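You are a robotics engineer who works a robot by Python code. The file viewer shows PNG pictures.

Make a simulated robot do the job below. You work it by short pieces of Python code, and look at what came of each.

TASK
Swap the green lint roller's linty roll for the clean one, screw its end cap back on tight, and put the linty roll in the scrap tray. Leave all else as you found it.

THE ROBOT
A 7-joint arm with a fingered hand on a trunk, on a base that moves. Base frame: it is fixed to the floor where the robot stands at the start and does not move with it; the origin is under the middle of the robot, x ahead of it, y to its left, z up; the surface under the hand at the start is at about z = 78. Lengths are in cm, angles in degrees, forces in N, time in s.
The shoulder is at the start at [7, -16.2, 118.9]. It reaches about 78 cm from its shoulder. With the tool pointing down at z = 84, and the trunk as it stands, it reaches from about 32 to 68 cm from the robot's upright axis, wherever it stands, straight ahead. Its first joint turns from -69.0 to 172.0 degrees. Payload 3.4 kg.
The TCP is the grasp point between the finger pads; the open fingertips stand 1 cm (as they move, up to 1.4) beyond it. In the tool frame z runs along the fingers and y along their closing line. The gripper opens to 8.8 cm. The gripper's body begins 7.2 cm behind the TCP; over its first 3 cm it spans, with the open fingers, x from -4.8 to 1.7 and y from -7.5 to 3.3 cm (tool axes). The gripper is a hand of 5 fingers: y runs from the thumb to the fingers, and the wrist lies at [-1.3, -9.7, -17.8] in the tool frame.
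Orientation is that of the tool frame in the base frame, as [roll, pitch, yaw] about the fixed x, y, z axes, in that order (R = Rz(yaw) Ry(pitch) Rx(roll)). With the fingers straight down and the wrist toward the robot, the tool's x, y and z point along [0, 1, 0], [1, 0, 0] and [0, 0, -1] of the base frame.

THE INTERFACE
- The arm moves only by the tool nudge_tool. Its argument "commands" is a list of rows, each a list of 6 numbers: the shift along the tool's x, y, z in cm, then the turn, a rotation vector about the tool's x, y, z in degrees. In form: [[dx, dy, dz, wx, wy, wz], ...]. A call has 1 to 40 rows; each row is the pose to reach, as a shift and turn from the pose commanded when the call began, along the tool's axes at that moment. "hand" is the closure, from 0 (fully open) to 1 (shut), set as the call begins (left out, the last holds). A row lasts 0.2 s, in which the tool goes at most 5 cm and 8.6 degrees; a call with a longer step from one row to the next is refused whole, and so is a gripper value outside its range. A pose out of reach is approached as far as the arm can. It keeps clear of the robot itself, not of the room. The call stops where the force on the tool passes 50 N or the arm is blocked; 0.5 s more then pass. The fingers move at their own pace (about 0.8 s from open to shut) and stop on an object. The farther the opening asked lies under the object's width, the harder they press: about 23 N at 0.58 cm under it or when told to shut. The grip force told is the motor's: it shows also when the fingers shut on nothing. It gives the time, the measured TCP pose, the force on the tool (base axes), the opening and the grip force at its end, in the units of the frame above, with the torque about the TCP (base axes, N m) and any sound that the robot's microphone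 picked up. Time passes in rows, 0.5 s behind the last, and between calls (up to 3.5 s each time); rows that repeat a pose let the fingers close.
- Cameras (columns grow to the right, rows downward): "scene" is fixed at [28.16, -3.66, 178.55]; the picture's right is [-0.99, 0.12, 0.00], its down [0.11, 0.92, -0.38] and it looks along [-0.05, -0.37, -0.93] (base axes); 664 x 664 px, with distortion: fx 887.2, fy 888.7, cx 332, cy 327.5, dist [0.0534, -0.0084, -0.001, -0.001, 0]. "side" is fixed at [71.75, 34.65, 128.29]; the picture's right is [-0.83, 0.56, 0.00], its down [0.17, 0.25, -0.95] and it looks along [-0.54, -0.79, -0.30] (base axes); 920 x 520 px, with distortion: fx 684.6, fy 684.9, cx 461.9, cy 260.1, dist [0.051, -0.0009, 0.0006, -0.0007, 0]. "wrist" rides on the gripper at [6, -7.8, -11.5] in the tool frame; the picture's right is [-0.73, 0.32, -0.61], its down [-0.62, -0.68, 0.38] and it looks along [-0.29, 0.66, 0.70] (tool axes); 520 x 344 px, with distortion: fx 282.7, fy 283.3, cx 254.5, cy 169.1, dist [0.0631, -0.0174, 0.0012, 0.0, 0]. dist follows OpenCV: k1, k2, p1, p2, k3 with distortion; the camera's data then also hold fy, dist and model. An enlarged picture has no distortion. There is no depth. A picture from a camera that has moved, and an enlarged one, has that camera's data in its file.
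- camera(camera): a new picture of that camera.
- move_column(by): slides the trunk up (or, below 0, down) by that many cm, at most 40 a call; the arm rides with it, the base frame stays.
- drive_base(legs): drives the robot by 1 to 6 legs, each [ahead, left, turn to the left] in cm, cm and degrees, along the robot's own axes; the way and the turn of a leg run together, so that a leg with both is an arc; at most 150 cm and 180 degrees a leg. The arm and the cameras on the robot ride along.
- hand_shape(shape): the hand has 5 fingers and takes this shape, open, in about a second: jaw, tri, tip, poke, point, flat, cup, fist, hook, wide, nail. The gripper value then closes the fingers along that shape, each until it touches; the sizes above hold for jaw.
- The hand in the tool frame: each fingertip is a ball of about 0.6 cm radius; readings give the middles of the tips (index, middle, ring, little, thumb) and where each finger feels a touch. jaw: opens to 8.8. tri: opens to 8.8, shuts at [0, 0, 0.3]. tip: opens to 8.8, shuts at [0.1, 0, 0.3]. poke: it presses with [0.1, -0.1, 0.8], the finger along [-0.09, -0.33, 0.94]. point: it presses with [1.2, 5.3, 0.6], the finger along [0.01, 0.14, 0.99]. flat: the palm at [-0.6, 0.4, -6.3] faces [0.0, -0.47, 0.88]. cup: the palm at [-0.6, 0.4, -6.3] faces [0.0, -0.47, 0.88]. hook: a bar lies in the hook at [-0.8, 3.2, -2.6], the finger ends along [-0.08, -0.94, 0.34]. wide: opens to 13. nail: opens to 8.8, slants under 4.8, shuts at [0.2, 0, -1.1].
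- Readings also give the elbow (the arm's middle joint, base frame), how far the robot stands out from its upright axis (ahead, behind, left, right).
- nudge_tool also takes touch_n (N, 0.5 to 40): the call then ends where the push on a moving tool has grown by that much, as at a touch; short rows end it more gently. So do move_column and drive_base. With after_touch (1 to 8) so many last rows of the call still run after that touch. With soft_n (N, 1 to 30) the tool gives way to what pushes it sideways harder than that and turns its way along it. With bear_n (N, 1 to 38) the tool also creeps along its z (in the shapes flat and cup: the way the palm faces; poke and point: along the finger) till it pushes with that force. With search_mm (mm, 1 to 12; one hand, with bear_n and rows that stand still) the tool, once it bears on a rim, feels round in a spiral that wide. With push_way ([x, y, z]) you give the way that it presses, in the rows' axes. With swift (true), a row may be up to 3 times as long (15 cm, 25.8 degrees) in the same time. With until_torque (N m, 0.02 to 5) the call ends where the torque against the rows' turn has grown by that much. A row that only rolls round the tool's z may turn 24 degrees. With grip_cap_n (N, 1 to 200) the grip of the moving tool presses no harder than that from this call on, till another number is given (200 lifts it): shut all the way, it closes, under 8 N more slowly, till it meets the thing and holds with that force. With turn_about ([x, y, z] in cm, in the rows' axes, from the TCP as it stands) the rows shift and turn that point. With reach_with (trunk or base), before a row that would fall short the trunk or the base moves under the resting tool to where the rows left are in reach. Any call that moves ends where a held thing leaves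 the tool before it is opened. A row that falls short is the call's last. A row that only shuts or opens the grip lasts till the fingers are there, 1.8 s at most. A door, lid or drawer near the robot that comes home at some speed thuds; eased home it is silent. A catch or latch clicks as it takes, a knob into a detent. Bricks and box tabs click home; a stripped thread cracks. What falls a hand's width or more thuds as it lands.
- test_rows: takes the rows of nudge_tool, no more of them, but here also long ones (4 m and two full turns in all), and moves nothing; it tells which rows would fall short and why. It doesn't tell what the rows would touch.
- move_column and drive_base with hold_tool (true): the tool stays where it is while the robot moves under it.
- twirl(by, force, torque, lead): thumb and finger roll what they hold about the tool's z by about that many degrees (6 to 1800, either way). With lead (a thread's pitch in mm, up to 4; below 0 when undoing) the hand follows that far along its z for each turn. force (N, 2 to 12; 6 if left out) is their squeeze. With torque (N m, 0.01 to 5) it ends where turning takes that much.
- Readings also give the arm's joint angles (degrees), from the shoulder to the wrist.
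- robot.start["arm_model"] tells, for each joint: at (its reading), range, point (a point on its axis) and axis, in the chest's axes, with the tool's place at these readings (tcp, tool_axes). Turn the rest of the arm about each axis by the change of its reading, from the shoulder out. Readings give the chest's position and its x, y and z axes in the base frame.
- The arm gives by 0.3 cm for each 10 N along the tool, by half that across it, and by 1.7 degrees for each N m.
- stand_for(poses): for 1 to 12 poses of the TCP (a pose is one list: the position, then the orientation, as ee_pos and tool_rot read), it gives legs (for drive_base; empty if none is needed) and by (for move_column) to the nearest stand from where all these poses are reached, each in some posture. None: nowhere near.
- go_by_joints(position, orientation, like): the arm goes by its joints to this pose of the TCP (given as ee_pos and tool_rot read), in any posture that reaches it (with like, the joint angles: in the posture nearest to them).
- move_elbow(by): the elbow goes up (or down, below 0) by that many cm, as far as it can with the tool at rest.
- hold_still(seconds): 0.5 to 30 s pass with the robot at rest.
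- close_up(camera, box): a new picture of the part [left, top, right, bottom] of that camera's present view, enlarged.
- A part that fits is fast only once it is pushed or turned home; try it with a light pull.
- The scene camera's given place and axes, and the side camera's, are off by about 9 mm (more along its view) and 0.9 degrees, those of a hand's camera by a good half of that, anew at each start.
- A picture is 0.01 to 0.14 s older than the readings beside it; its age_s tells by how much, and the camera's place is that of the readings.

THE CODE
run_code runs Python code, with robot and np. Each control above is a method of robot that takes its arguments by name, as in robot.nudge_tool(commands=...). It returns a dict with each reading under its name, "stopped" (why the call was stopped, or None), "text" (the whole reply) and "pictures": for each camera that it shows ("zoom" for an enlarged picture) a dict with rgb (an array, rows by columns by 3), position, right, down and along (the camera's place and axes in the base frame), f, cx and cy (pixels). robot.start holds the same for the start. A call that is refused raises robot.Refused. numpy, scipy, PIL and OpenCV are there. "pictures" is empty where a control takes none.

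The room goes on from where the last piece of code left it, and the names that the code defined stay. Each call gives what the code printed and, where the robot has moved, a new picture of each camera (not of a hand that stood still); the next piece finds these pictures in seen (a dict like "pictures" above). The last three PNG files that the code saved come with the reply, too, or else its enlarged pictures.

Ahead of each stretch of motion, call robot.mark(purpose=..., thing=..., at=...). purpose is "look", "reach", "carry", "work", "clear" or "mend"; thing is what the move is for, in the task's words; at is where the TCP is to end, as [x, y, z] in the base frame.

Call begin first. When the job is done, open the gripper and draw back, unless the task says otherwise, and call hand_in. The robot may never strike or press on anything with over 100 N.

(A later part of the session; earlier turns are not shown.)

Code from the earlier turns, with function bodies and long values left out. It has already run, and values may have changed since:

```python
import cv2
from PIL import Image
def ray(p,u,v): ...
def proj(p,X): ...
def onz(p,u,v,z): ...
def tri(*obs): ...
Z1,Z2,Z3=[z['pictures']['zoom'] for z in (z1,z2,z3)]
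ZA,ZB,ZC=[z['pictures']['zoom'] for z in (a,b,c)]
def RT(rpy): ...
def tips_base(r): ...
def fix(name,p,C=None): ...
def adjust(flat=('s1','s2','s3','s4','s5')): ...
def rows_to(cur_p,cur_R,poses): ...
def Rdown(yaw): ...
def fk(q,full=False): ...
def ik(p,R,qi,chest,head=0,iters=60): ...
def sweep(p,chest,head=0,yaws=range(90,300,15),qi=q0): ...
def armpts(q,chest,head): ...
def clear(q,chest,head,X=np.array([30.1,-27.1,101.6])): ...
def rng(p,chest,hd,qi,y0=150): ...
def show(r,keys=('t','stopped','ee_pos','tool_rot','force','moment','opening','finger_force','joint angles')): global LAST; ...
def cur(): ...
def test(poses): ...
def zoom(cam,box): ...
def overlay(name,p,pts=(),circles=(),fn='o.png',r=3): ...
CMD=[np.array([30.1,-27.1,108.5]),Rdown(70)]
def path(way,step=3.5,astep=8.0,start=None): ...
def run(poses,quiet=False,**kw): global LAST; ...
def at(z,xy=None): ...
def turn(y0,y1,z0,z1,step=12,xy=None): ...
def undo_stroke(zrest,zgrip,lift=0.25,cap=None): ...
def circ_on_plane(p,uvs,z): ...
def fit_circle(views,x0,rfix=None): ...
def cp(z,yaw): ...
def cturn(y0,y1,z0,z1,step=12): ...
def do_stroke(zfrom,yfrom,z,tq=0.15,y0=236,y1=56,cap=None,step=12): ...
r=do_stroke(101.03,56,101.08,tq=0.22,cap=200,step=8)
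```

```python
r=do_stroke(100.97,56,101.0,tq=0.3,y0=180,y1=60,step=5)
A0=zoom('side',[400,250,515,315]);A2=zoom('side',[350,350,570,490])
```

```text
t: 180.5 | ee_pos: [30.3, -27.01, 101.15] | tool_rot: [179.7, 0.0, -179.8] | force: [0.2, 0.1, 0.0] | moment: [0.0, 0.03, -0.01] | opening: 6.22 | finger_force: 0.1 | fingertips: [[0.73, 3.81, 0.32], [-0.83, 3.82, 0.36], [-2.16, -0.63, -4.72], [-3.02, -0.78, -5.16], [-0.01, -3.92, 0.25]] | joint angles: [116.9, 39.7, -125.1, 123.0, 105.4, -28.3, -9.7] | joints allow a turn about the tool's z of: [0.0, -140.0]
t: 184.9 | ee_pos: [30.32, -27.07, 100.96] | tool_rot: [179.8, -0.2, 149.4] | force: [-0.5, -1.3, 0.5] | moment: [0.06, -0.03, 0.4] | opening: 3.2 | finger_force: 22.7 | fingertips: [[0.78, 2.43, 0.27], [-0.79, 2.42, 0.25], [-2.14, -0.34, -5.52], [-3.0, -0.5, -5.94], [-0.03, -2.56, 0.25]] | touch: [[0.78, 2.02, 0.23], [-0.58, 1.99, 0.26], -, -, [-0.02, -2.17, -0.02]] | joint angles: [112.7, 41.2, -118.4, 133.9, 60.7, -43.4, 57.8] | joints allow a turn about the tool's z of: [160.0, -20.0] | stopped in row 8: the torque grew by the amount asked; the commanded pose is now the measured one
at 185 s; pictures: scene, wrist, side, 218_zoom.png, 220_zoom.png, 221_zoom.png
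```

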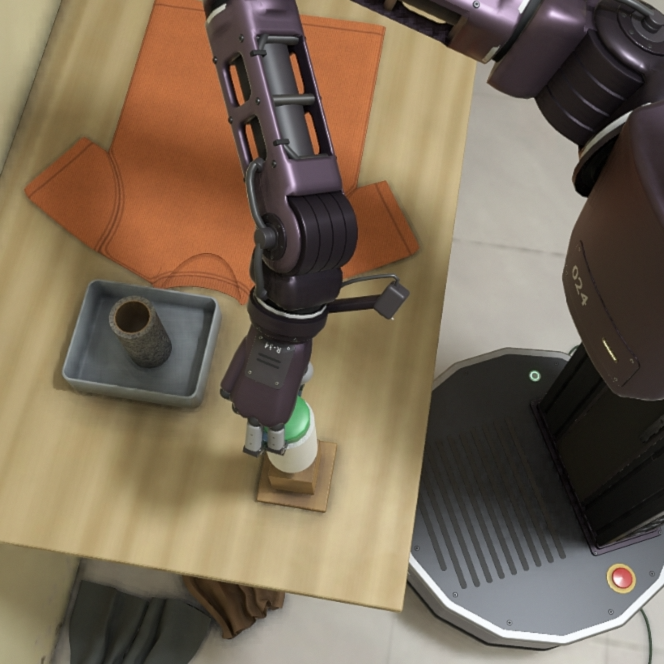

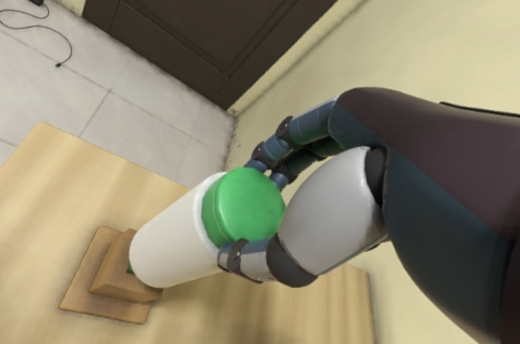

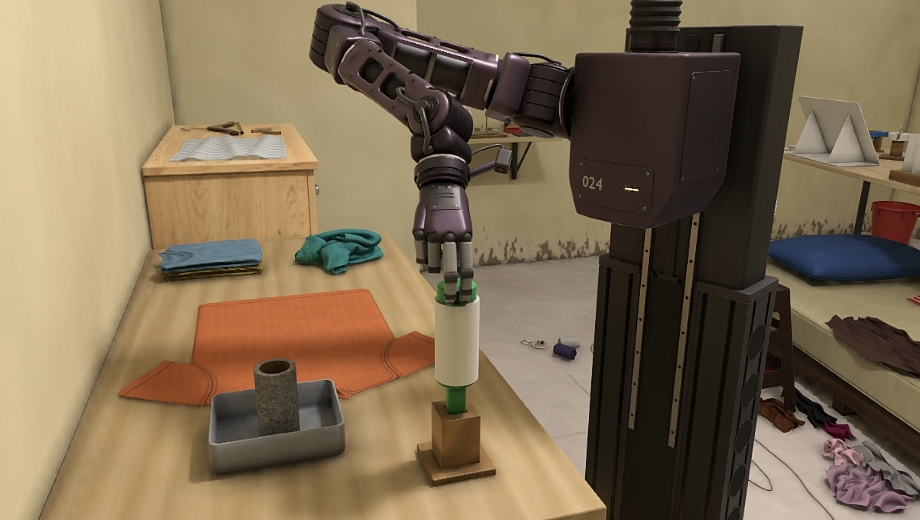

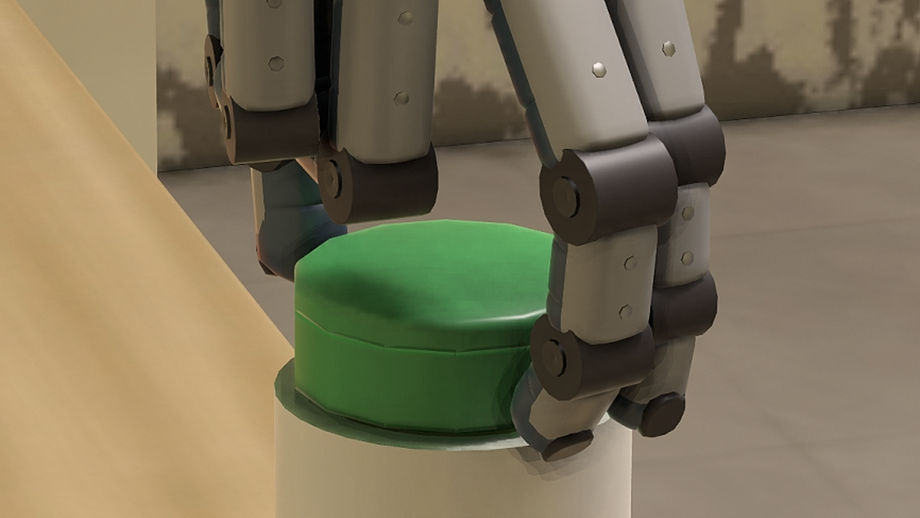

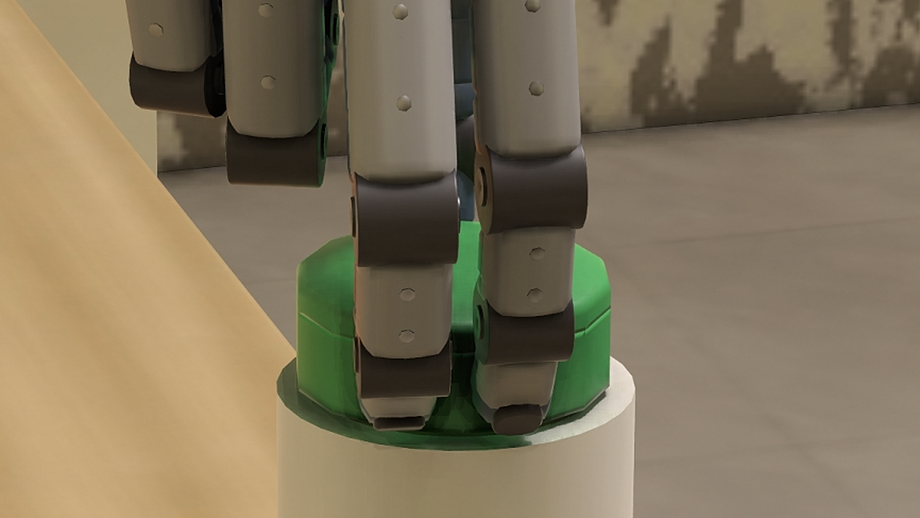

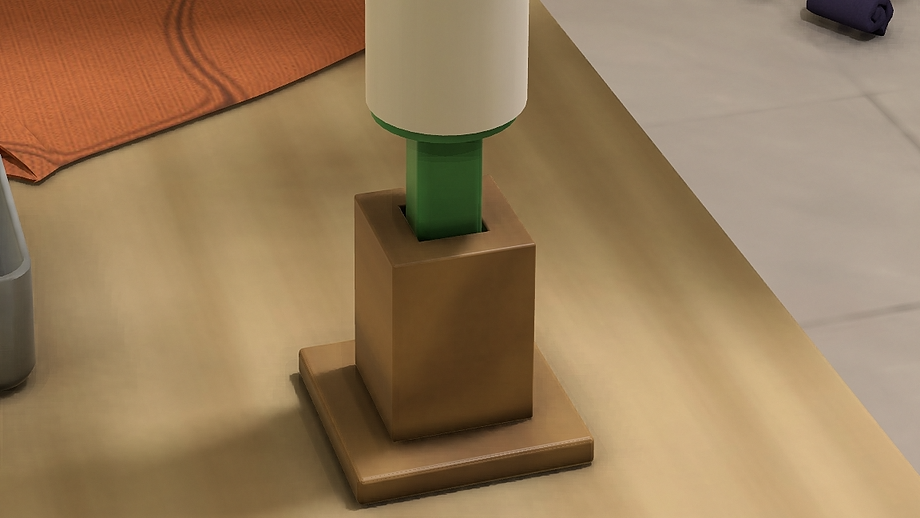

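```python
p0,R0_=cur();y_now=149.4
ps=[(p0,Rdown(y_now-2*k)) for k in range(1,10)]
robot.mark(purpose='work',thing="tighten the end cap",at=p0.tolist())
r=run(ps,until_torque=0.15)
A0=zoom('side',[400,250,515,315]);A3=zoom('wrist',[170,150,310,290])
```

```text
t: 186.1 | ee_pos: [30.27, -27.08, 100.96] | tool_rot: [179.9, -0.1, 145.2] | force: [1.5, -1.9, 0.6] | moment: [0.08, -0.03, 0.54] | opening: 3.13 | finger_force: 22.8 | fingertips: [[0.87, 2.41, 0.32], [-0.79, 2.42, 0.25], [-2.14, -0.34, -5.52], [-3.0, -0.5, -5.94], [-0.11, -2.37, 0.21]] | touch: [[0.75, 2.1, 0.3], [-0.62, 2.08, 0.28], -, -, [-0.21, -2.15, 0.08]] | joint angles: [111.7, 40.7, -116.9, 135.1, 58.0, -47.5, 64.1] | joints allow a turn about the tool's z of: [160.0, -20.0] | stopped in row 4: the torque grew by the amount asked; the commanded pose is now the measured one
at 186 s; pictures: scene, wrist, side, 224_zoom.png, 225_zoom.png
```

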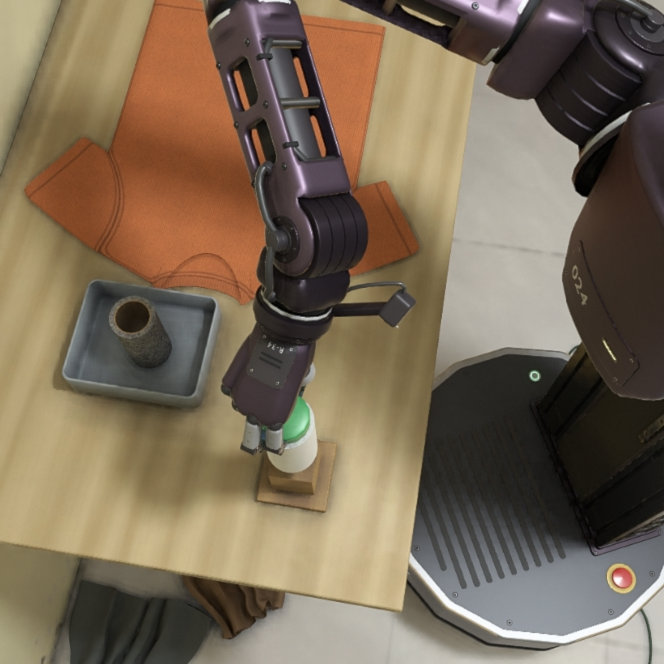

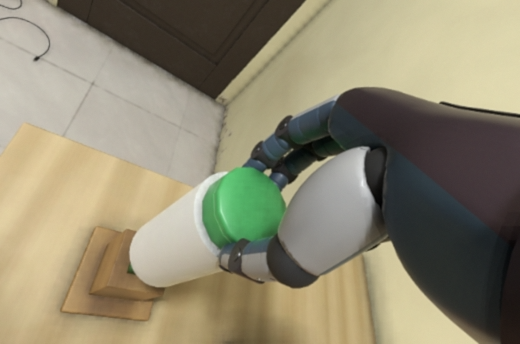

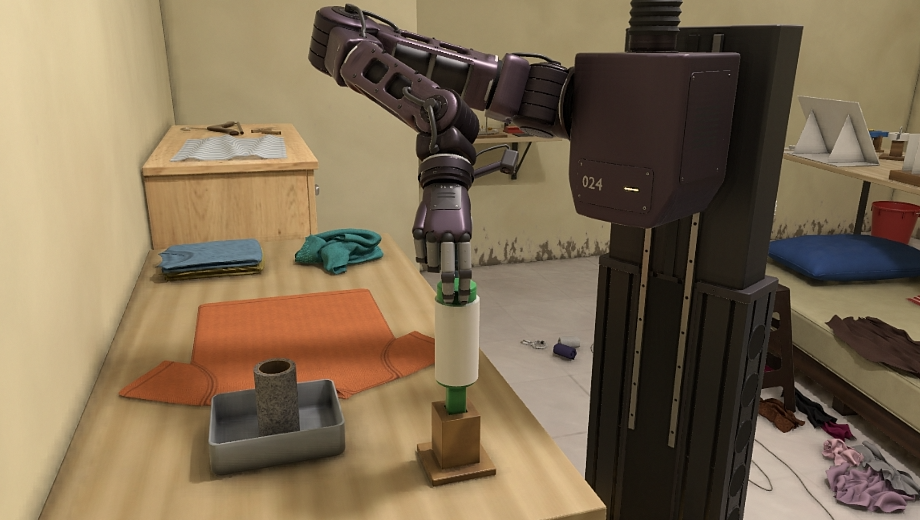

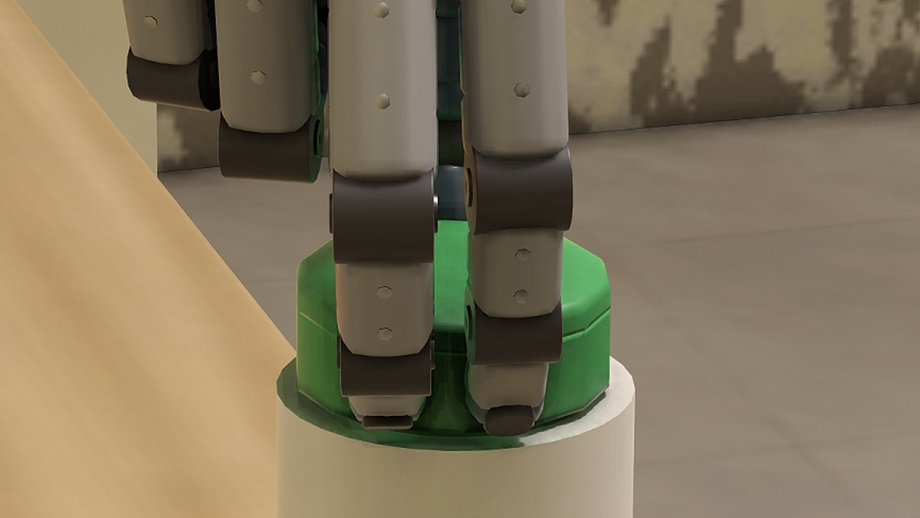

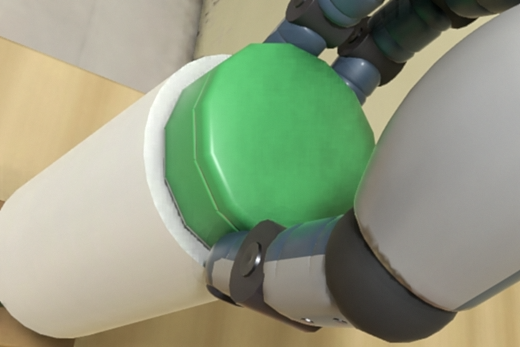

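```python
p0,R0_=cur();R1=Rdown(145.2)
ps=[(p0,R1)]+path([(p0+[0,0,4.5],R1,2.3),(np.array([30,-31,113]),Rdown(142),3.5),(np.array([29.5,-38,117]),Rdown(135),3.0)],start=(p0,R1))
test(ps)
robot.mark(purpose='clear',thing="lint roller",at=[29.5,-38,117])
r=run(ps,hand=0.0)
A0=zoom('side',[400,270,515,335]);A1=zoom('side',[180,260,580,500]);A2=zoom('scene',[40,260,360,530])
```

```text
every row is in reach

t: 188.4 | ee_pos: [29.46, -37.94, 117.21] | tool_rot: [-179.8, 0.2, 134.5] | force: [0.0, -0.3, -0.7] | moment: [0.0, -0.01, -0.03] | opening: 8.05 | finger_force: 0.1 | fingertips: [[0.81, 5.03, 0.28], [-0.72, 4.94, 0.32], [-2.12, -0.57, -4.58], [-3.09, -0.71, -5.21], [0.0, -5.03, 0.15]] | joint angles: [140.6, 62.9, -109.1, 134.9, 101.7, -64.1, 39.3] | joints allow a turn about the tool's z of: [120.0, -90.0]
at 189 s; pictures: scene, wrist, side, 229_zoom.png, 230_zoom.png, 231_zoom.png
```

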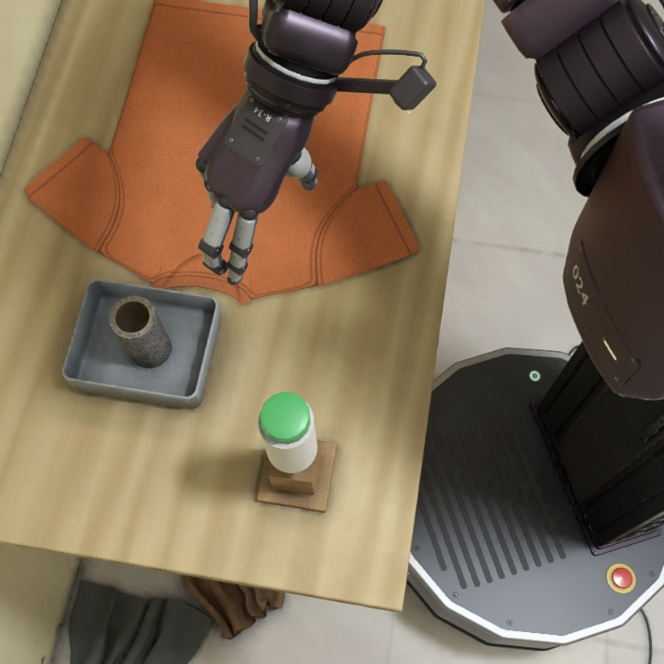

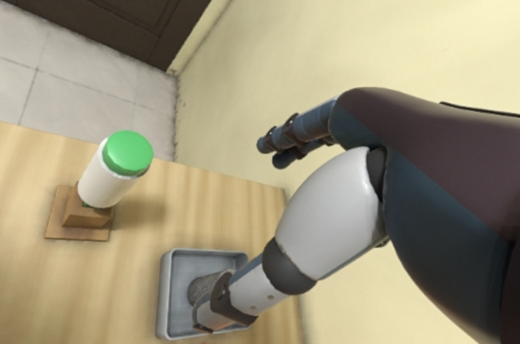

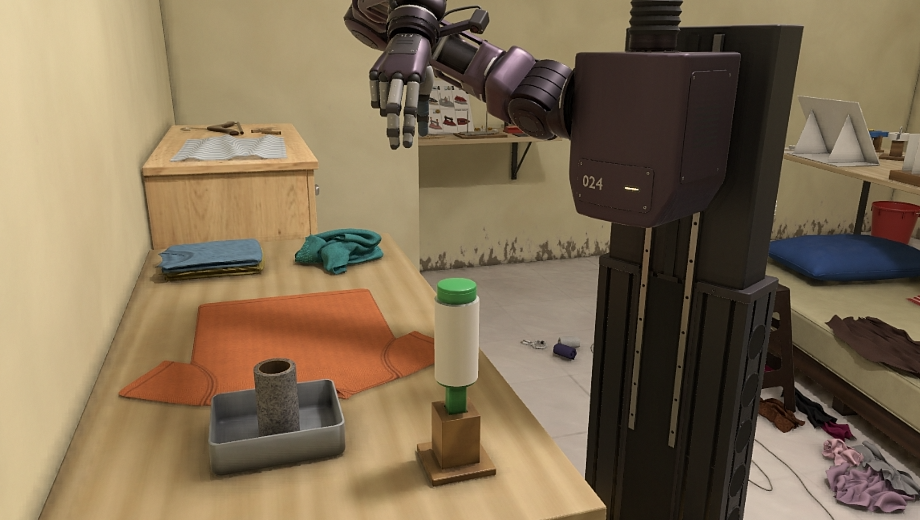

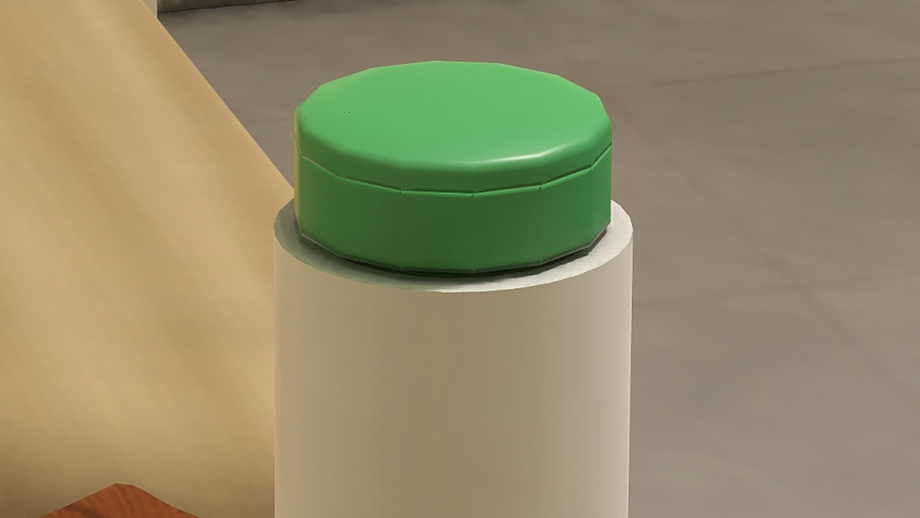

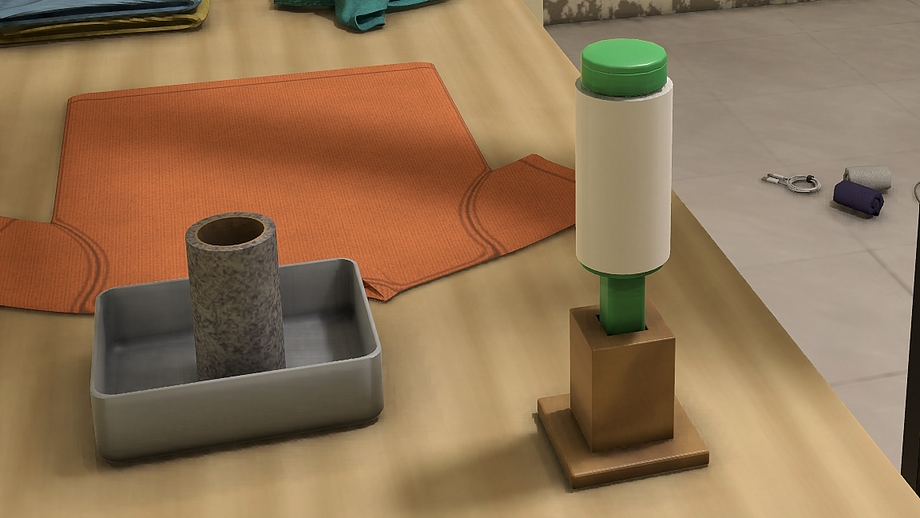

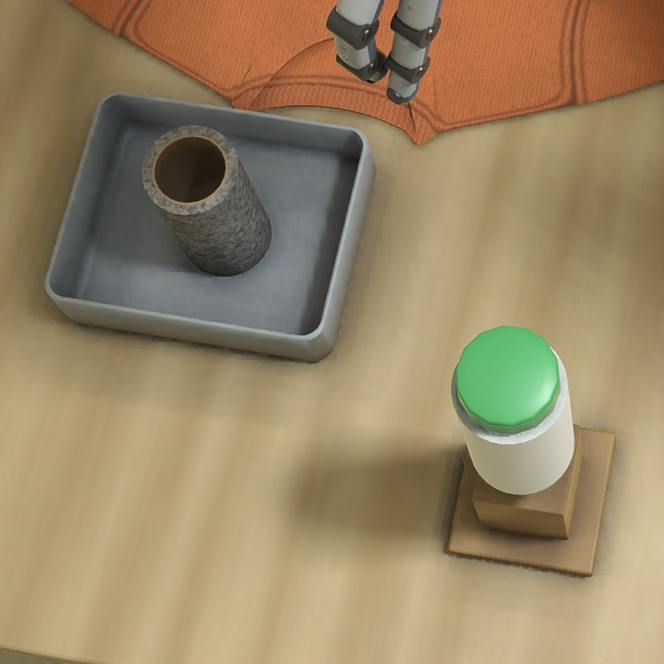

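```python
a_=np.array(Image.open('220_zoom.png').convert('RGB'));b_=np.array(Image.open('224_zoom.png').convert('RGB'))
crop=lambda im,x0,y0,x1,y1,k: cv2.resize(im[y0:y1,x0:x1],None,fx=k,fy=k,interpolation=cv2.INTER_CUBIC)
Image.fromarray(np.hstack([crop(a_,545,240,635,430,4),crop(b_,545,240,635,430,4)])).save('c1.png')
ZS=zoom('scene',[220,380,360,520])
def green(im):
    im=im.astype(float);return np.clip((im[...,1]-im[...,0]-15)/30,0,1)
def cen(im,box):
    g=green(im)[box[1]:box[3],box[0]:box[2]];Y,X=np.mgrid[box[1]:box[3],box[0]:box[2]]
    return np.array([(g*X).sum(),(g*Y).sum()])/g.sum(),g.sum()
for sdz,scz,n in((ZC,Z2,'start'),(A0,ZS,'end')):
    (u,v),a1=cen(sdz['rgb'],(280,40,630,200));(u2,v2),a2=cen(scz['rgb'],(170,40,450,200))
    top=200-green(sdz['rgb'])[40:200,380:530].sum(0).mean()
    top2=200-green(scz['rgb'])[40:200,260:360].sum(0).mean()
    print(n,round(u,2),round(top,2),round(u2,2),round(top2,2),tri((fix('side',sdz),u,top+52),(fix('scene',scz),u2,top2+110)))
Image.fromarray(np.vstack([ZC['rgb'][40:320,250:660],A0['rgb'][40:320,250:660]])).save('c2.png')
```

```text
Traceback (most recent call last):
  File "code57", line 2, in <module>
    a_=np.array(Image.open('220_zoom.png').convert('RGB'));b_=np.array(Image.open('224_zoom.png').convert('RGB'))
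                ~~~~~~~~~~^^^^^^^^^^^^^^^^
FileNotFoundError: [Errno 2] No such file or directory: '220_zoom.png'
at 189 s; pictures: none, as the robot has not moved
```

```python
ZS=zoom('scene',[220,380,360,520])
def green(im):
    im=im.astype(float);return np.clip((im[...,1]-im[...,0]-15)/30,0,1)
def cen(im,box):
    g=green(im)[box[1]:box[3],box[0]:box[2]];Y,X=np.mgrid[box[1]:box[3],box[0]:box[2]]
    return np.array([(g*X).sum(),(g*Y).sum()])/g.sum(),g.sum()
ZEND=zoom('side',[400,270,515,335])
for sdz,scz,n in((ZC,Z2,'start'),(ZEND,ZS,'end')):
    (u,v),a1=cen(sdz['rgb'],(280,40,630,200));(u2,v2),a2=cen(scz['rgb'],(170,40,450,200))
    top=130-green(sdz['rgb'])[40:130,380:530].sum(0).mean()
    top2=130-green(scz['rgb'])[40:130,260:360].sum(0).mean()
    A=np.zeros((3,3));b=np.zeros(3)
    for p,uu,vv in((fix('side',sdz),u,top+49),(fix('scene',scz),u2,top2+108)):
        o,d=ray(p,uu,vv);M=np.eye(3)-np.outer(d,d);A+=M;b+=M@o
    print(n,round(u,2),round(top,2),round(u2,2),round(top2,2),np.linalg.solve(A,b).round(3))
Image.fromarray(np.vstack([ZC['rgb'][40:320,250:660],ZEND['rgb'][40:320,250:660]])).save('c2.png')
```

```text
start 454.34 63.54 308.37 60.39 [ 30.318 -27.004 101.557]
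end 456.78 63.69 309.11 61.21 [ 30.301 -26.98  101.56 ]
at 191 s; pictures: c2.png
```

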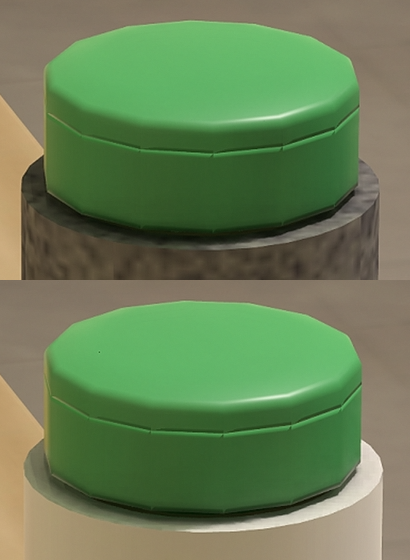

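Request:
hand_in()

```text
Handed in.
```

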